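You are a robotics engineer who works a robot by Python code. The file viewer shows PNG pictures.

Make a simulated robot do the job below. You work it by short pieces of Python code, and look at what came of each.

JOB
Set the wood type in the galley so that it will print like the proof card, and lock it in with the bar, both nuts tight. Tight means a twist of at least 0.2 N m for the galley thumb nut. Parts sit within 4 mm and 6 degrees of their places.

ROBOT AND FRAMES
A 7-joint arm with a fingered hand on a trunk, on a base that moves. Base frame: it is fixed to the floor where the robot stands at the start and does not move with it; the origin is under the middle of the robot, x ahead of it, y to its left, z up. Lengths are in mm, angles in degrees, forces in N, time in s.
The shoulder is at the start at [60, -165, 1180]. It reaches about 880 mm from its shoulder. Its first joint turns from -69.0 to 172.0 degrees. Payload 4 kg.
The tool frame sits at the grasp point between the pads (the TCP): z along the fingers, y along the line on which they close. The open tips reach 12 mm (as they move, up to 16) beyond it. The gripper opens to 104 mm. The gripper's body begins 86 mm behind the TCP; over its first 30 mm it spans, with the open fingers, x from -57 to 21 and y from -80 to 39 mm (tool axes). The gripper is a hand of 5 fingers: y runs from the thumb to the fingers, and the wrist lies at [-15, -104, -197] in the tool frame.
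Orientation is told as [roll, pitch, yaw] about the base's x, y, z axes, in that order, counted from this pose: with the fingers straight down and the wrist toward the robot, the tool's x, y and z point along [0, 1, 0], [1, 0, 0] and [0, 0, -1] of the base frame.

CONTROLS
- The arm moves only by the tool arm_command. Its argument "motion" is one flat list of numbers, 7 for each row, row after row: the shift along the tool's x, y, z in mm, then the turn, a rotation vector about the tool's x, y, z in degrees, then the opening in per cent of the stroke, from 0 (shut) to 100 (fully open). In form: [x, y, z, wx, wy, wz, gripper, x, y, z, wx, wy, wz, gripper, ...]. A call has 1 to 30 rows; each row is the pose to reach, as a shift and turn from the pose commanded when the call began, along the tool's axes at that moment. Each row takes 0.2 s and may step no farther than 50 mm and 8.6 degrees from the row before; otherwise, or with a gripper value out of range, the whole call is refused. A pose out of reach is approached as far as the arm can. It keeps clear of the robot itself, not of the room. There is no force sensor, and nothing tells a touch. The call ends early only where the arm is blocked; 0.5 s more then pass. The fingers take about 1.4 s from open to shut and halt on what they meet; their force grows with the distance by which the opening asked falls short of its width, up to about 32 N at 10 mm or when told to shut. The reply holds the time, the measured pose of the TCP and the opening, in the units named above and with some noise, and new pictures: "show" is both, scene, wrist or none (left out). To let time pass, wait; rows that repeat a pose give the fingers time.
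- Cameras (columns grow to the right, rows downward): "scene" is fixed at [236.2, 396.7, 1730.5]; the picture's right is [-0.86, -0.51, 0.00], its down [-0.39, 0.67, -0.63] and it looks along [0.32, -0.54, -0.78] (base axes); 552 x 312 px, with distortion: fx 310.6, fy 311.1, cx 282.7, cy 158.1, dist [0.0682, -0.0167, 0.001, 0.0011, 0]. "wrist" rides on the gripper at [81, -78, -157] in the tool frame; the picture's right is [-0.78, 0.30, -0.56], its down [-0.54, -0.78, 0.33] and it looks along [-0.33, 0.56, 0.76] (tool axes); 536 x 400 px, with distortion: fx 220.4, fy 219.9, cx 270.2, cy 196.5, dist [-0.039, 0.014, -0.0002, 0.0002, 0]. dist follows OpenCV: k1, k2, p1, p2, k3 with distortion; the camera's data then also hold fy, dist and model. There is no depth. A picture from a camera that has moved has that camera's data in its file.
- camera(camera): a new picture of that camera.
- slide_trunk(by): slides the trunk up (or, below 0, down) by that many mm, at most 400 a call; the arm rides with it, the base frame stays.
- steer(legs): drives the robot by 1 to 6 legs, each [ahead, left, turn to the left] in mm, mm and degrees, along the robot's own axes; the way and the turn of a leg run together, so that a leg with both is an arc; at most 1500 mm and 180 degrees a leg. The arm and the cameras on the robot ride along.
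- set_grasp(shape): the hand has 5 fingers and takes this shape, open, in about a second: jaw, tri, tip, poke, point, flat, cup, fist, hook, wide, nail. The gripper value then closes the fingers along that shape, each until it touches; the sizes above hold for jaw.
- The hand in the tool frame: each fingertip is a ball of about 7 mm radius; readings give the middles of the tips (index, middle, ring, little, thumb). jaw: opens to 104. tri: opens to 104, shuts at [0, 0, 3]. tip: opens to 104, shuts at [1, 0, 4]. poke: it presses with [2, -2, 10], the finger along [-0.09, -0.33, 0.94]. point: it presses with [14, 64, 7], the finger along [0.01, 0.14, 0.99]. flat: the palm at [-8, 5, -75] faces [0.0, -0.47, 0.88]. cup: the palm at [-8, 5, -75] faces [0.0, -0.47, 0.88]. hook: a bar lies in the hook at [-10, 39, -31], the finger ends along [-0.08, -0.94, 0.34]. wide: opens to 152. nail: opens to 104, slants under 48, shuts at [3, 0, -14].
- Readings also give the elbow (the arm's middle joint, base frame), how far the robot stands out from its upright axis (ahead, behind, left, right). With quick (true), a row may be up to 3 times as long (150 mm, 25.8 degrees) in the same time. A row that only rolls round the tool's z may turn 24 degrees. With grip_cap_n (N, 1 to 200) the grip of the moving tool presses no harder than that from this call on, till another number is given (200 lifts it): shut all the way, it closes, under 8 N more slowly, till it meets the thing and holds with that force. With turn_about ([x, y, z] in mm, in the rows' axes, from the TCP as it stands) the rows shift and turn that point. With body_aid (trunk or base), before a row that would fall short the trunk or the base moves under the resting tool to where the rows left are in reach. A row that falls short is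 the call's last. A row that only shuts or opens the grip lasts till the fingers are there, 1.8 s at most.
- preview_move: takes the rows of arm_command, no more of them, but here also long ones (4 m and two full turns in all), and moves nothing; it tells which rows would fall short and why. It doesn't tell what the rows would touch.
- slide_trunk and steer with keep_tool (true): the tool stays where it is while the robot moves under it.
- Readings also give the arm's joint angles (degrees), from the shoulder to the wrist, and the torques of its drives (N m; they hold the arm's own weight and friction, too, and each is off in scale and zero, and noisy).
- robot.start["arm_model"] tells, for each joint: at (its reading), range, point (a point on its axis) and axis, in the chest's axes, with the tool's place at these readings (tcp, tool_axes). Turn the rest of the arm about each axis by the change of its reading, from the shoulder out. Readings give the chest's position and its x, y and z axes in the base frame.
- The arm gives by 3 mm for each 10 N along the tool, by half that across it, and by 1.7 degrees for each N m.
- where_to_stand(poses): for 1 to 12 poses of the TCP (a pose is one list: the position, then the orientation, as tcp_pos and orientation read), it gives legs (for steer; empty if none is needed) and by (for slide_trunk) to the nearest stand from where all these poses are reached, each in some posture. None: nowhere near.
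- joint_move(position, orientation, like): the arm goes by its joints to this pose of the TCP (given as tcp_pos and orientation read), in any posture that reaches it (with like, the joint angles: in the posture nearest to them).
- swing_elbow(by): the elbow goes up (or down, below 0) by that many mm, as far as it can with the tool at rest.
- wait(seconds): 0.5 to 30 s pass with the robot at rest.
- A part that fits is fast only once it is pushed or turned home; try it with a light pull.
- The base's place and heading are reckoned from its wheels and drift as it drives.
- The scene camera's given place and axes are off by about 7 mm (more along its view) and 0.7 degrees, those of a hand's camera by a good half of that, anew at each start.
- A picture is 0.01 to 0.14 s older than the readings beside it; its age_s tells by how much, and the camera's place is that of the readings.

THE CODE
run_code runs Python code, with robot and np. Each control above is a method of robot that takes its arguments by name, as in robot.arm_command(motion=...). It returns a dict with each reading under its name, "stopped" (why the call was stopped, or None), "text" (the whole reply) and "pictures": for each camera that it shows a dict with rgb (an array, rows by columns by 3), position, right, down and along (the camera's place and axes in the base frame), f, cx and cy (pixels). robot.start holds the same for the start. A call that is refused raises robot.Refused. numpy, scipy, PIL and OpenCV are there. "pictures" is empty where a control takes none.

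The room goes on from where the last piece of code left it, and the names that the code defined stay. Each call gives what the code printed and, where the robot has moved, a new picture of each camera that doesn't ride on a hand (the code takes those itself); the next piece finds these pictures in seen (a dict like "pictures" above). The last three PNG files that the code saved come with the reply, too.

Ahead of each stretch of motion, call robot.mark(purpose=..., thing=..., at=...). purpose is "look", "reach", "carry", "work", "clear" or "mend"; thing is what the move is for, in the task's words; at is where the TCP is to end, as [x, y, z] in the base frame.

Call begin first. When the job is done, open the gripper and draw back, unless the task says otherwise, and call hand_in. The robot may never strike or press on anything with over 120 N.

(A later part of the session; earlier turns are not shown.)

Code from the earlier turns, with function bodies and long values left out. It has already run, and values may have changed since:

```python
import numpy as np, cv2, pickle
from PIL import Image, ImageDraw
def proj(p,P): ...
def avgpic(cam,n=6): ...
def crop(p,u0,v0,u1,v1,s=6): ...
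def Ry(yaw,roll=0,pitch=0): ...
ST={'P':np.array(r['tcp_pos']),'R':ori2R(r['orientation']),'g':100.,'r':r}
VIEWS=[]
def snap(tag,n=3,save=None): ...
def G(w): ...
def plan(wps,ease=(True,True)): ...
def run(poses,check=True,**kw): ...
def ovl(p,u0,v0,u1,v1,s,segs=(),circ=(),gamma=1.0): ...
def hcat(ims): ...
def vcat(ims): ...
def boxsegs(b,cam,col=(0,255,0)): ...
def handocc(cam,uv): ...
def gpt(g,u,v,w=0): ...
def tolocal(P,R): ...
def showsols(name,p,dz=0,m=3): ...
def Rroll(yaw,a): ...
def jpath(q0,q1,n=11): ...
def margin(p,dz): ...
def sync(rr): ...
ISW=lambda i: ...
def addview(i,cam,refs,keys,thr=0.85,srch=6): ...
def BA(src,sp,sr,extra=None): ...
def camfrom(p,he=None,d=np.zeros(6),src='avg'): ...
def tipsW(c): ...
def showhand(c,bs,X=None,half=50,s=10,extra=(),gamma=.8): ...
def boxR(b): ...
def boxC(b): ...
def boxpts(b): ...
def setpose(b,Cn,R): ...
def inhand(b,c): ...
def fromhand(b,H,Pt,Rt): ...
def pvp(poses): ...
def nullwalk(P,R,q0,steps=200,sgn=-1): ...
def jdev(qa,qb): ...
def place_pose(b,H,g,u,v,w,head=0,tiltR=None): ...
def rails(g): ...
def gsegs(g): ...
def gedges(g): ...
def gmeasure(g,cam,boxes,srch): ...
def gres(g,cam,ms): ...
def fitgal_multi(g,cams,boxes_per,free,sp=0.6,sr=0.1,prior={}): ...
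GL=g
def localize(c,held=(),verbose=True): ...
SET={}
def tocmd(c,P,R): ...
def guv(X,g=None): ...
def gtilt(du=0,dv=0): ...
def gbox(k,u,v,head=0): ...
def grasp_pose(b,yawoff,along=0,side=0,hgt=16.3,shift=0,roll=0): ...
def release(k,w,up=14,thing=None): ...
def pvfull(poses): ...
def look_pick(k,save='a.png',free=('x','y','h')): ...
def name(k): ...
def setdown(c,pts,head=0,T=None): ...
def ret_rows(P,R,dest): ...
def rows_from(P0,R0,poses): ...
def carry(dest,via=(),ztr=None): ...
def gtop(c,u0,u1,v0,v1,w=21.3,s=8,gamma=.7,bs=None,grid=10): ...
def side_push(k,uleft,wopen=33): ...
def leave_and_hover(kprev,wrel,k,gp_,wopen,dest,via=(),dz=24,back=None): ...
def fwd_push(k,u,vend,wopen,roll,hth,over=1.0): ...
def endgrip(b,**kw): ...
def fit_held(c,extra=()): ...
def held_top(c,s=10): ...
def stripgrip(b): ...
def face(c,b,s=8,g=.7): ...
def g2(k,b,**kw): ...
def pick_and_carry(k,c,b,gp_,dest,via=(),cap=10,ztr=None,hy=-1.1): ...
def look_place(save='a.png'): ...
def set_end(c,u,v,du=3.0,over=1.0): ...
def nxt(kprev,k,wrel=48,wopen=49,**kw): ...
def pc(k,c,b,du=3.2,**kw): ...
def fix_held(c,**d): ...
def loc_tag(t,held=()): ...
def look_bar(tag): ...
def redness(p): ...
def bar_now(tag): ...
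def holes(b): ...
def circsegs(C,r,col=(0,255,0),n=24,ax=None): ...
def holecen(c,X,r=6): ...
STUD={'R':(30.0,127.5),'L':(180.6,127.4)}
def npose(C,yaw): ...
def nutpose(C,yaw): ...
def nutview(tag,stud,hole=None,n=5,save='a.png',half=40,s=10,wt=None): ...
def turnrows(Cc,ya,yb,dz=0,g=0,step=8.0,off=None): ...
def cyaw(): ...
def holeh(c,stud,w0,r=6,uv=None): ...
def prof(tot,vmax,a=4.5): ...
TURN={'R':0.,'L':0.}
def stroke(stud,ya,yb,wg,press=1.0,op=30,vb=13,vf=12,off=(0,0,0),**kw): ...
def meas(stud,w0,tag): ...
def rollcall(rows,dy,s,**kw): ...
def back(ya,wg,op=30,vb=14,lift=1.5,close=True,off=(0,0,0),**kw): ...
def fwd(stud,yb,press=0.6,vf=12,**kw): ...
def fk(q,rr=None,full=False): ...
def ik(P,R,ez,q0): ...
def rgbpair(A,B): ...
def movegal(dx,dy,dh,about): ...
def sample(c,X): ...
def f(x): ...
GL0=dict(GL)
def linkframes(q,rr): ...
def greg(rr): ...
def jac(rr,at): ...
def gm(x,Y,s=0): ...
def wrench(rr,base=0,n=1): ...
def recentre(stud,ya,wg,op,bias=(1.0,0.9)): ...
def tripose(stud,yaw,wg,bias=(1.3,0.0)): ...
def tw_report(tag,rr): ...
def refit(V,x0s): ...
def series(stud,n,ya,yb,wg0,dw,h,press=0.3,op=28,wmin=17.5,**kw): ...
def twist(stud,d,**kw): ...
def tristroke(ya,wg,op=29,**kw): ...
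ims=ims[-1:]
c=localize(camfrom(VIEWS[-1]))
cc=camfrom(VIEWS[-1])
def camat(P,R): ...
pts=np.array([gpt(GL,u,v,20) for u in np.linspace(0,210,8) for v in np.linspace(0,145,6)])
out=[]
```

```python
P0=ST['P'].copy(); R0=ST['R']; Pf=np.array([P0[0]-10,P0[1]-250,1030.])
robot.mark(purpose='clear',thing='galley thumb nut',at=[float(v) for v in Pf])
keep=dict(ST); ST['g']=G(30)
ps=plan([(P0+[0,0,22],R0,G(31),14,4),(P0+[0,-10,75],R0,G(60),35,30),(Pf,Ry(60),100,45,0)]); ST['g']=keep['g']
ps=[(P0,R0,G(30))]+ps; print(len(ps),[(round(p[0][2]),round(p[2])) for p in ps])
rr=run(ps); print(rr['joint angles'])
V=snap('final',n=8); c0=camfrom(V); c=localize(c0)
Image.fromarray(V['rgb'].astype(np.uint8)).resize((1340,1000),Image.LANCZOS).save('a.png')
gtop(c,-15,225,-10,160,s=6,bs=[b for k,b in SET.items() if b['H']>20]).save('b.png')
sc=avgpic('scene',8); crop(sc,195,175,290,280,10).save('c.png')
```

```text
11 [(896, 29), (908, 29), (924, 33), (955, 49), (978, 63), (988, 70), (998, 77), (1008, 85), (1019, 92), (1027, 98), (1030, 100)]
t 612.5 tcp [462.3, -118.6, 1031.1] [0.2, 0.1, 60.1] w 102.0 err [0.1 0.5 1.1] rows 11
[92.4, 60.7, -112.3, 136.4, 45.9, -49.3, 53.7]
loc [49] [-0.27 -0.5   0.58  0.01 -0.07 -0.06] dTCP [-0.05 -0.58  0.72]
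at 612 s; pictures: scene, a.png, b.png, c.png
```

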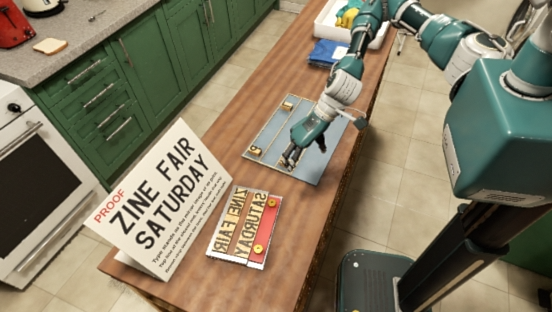

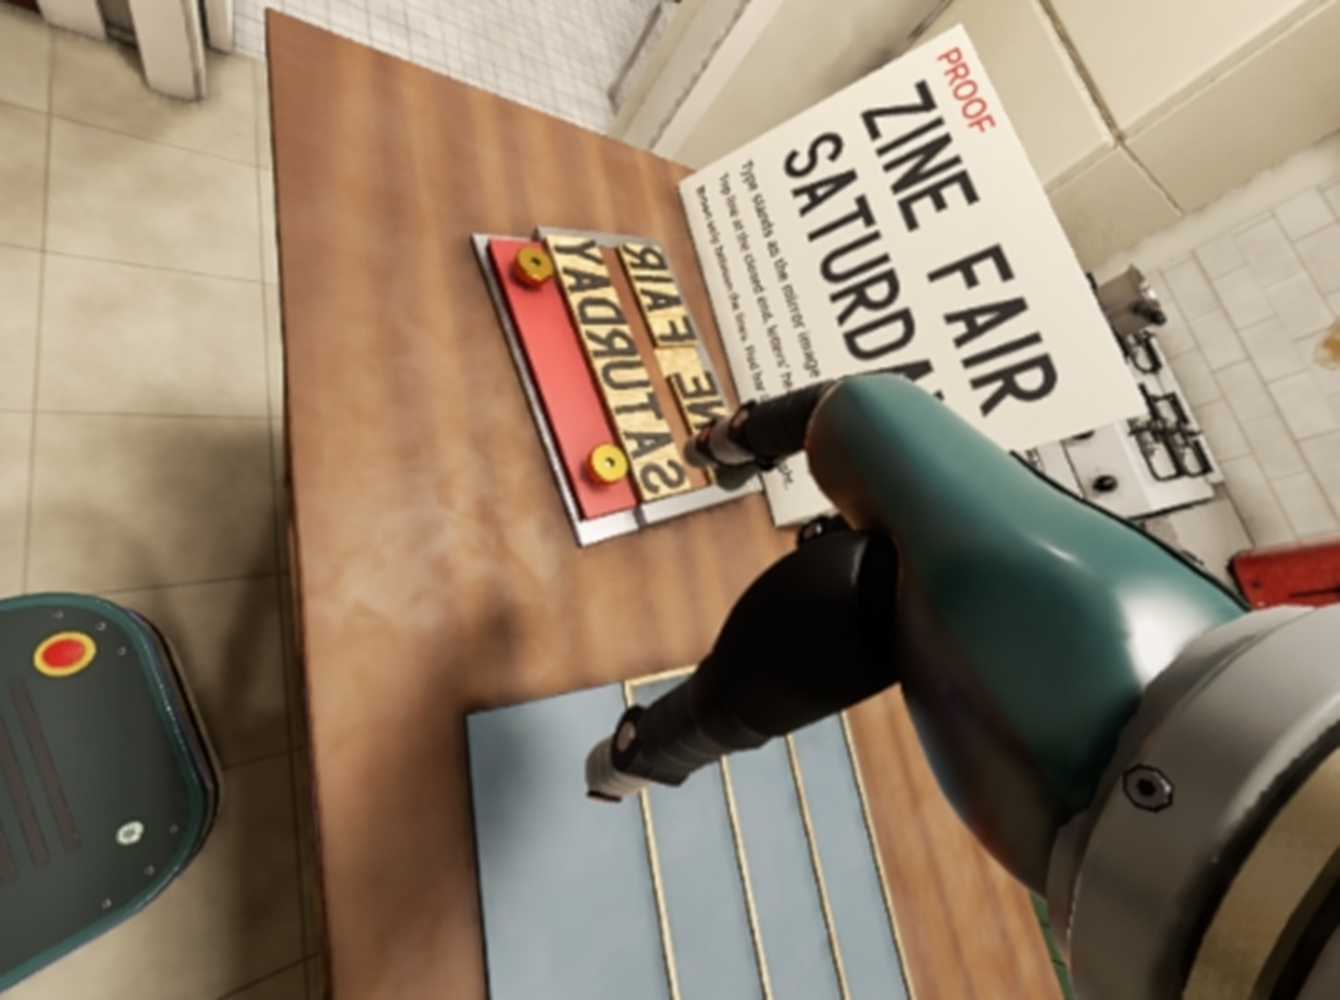

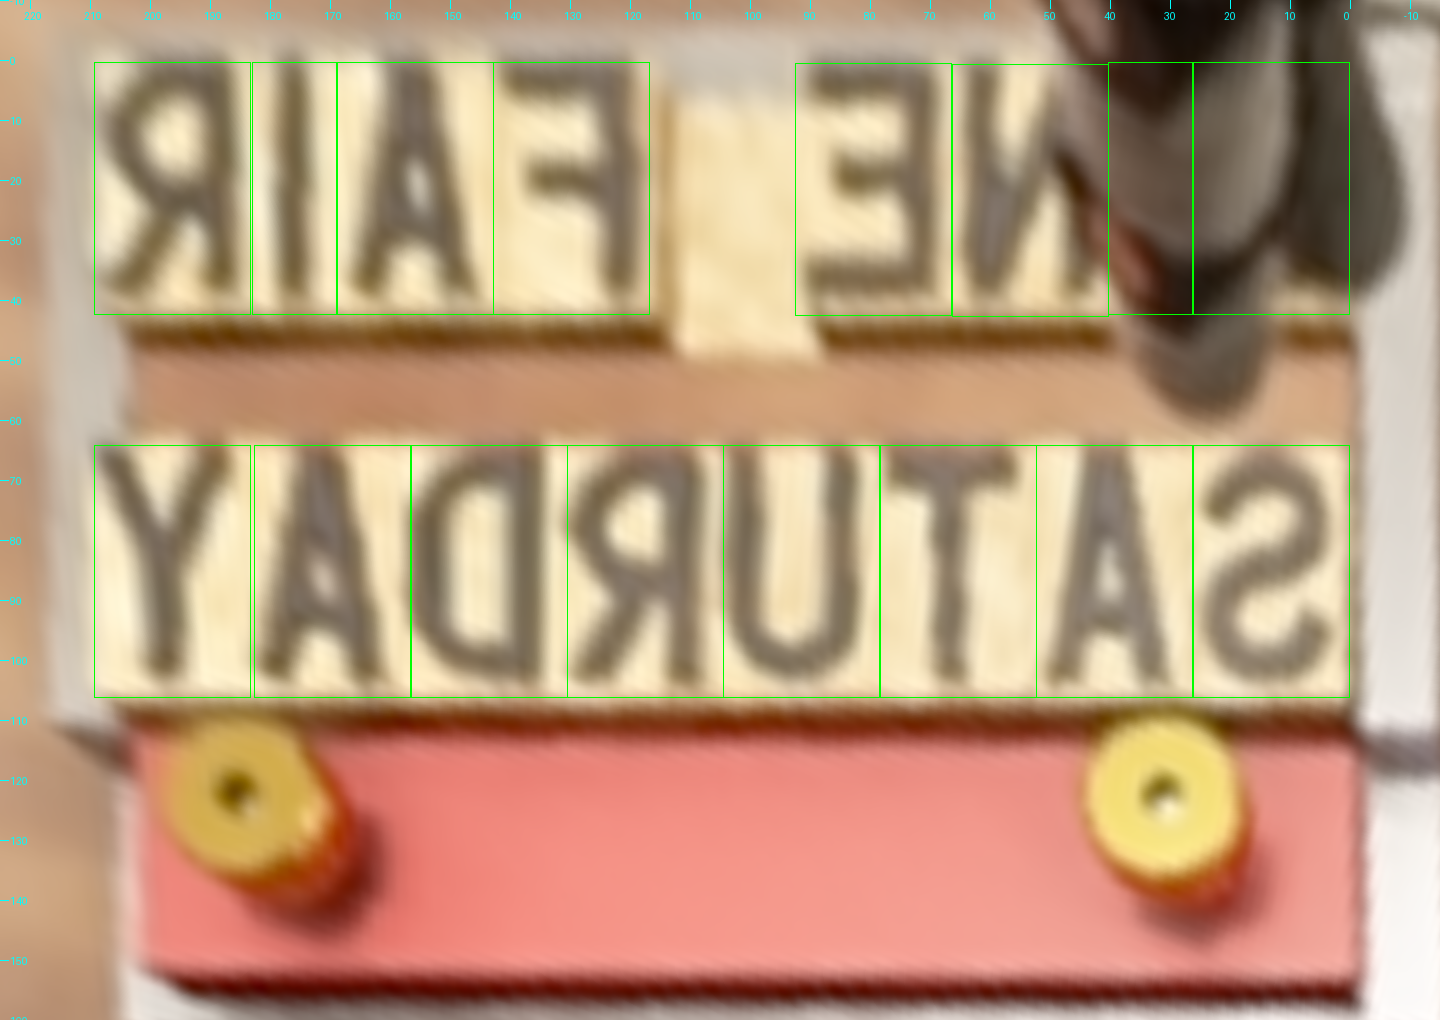

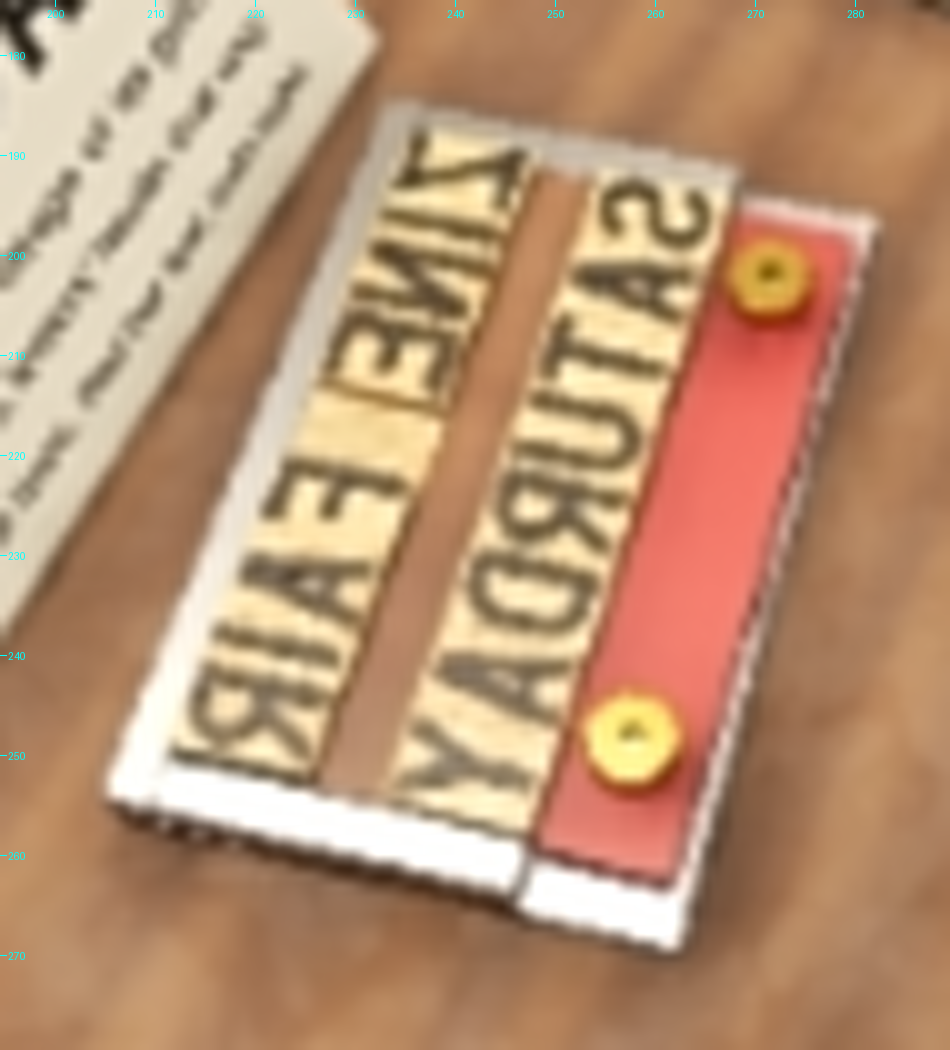

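```python
for s_ in 'RL':
    print(s_,holeh(c,s_,27.3,r=3))
s0=robot.start['pictures']['scene']
hcat([Image.fromarray(s0['rgb'].astype(np.uint8)).resize((966,546),Image.LANCZOS),Image.fromarray(sc['rgb'].astype(np.uint8)).resize((966,546),Image.LANCZOS)]).save('a.png')
ex=[]
for s_ in 'RL': ex+=circsegs(gpt(GL,*STUD[s_],27.2),13)+circsegs(gpt(GL,*STUD[s_],17.2),13,(0,200,255))
hcat([ovl(c,180,80,270,225,7,segs=ex+boxsegs(SET['bar'],c),gamma=.8),ovl(c,180,80,270,225,7,gamma=.8),crop(sc,235,85,360,190,7)]).save('b.png')
print(np.round(gpt(GL,105,75,0)-gpt(GL0,105,75,0),1),round(GL['h']-GL0['h'],1))
```

```text
R (np.float64(29.515252633507785), np.float64(0.5644870388720128), array([243.96289612, 184.13597532]))
L (np.float64(28.608515108223866), np.float64(0.5504879406730812), array([214.01605535, 104.05403653]))
[ 3.  -5.9  0. ] 2.3
at 612 s; pictures: a.png
```

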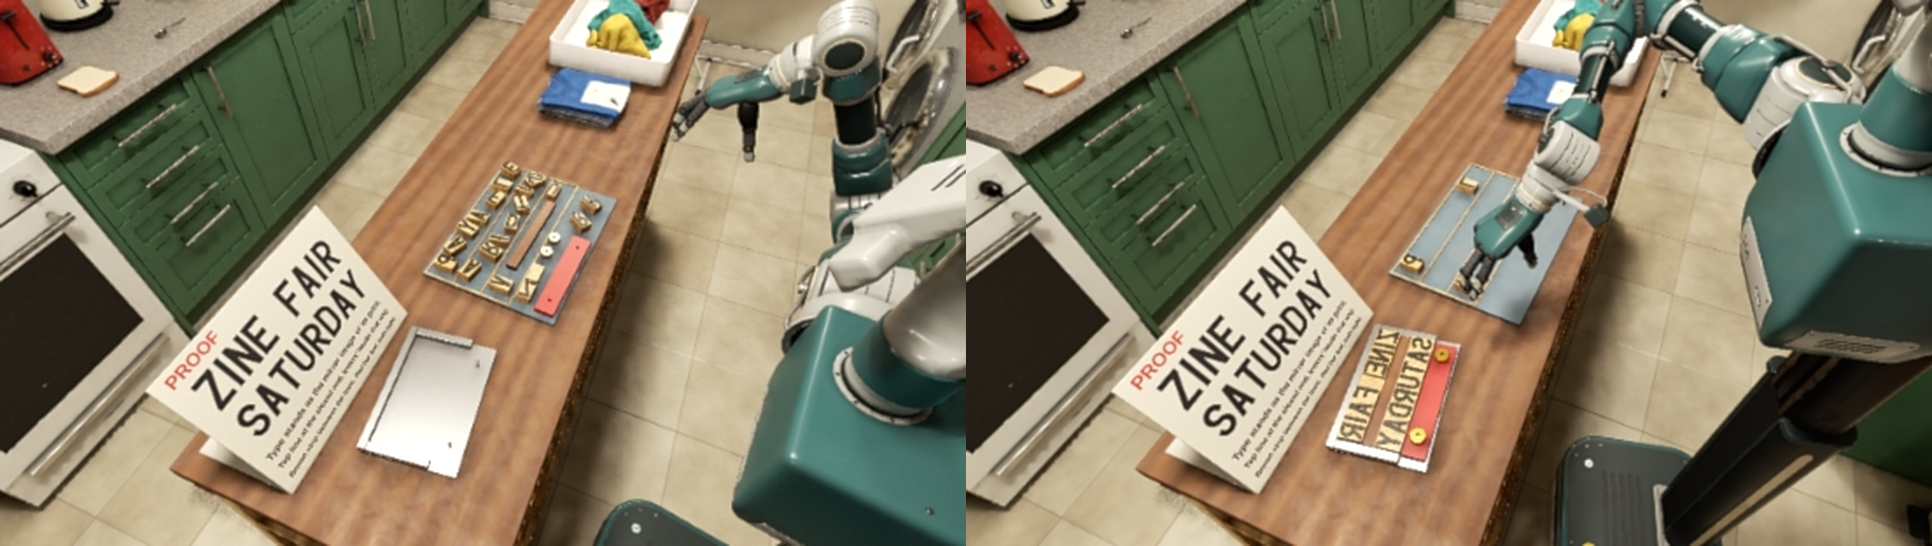

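```python
ims=[]
for s_ in 'RL':
    X=gpt(GL,*STUD[s_],27.2); uv=np.ravel(proj(c,X-[0,0,6])).astype(int)
    ex=circsegs(X,13)+circsegs(X-[0,0,10],13,(0,200,255))
    ims.append(vcat([ovl(c,uv[0]-18,uv[1]-18,uv[0]+18,uv[1]+18,14,segs=ex+boxsegs(SET['bar'],c),gamma=.8),ovl(c,uv[0]-18,uv[1]-18,uv[0]+18,uv[1]+18,14,gamma=.8)]))
hcat(ims).save('nutcheck.png')
```

```text
at 612 s; pictures: nutcheck.png
```

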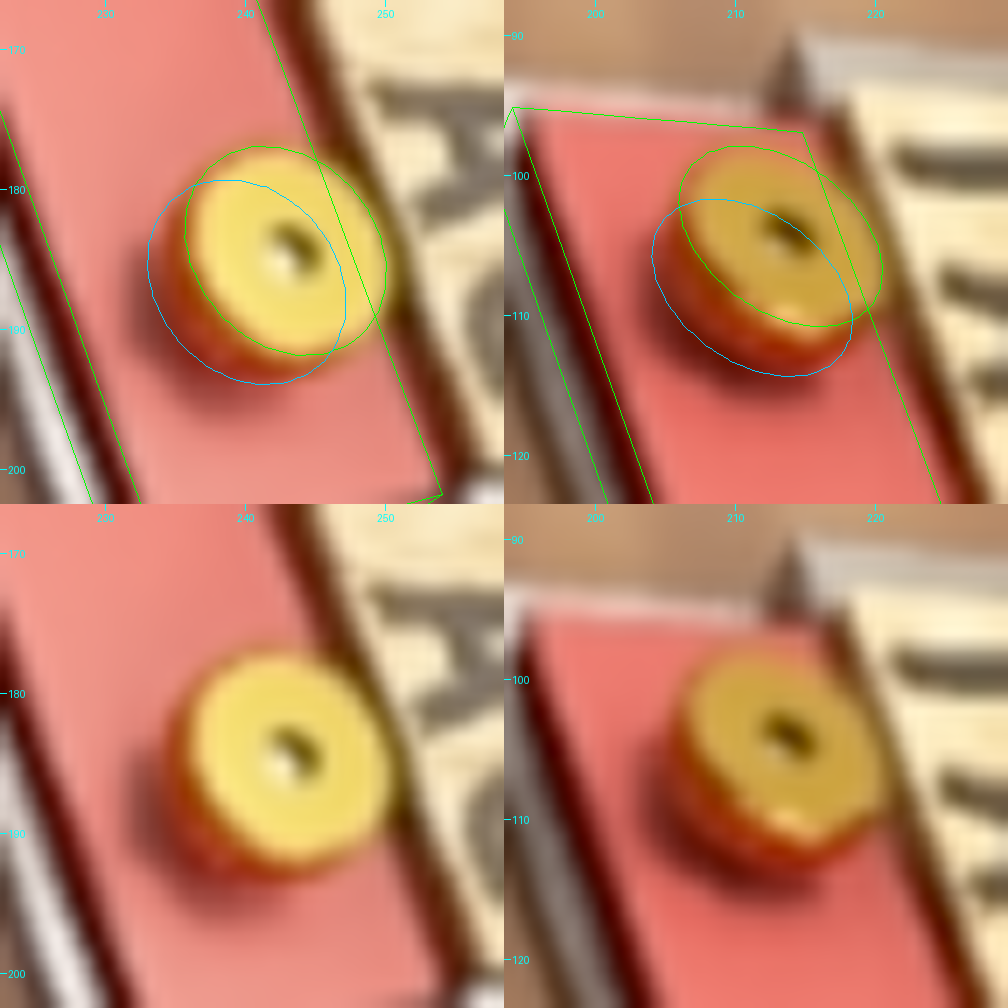

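Request:
hand_in()

```text
Handed in.
```

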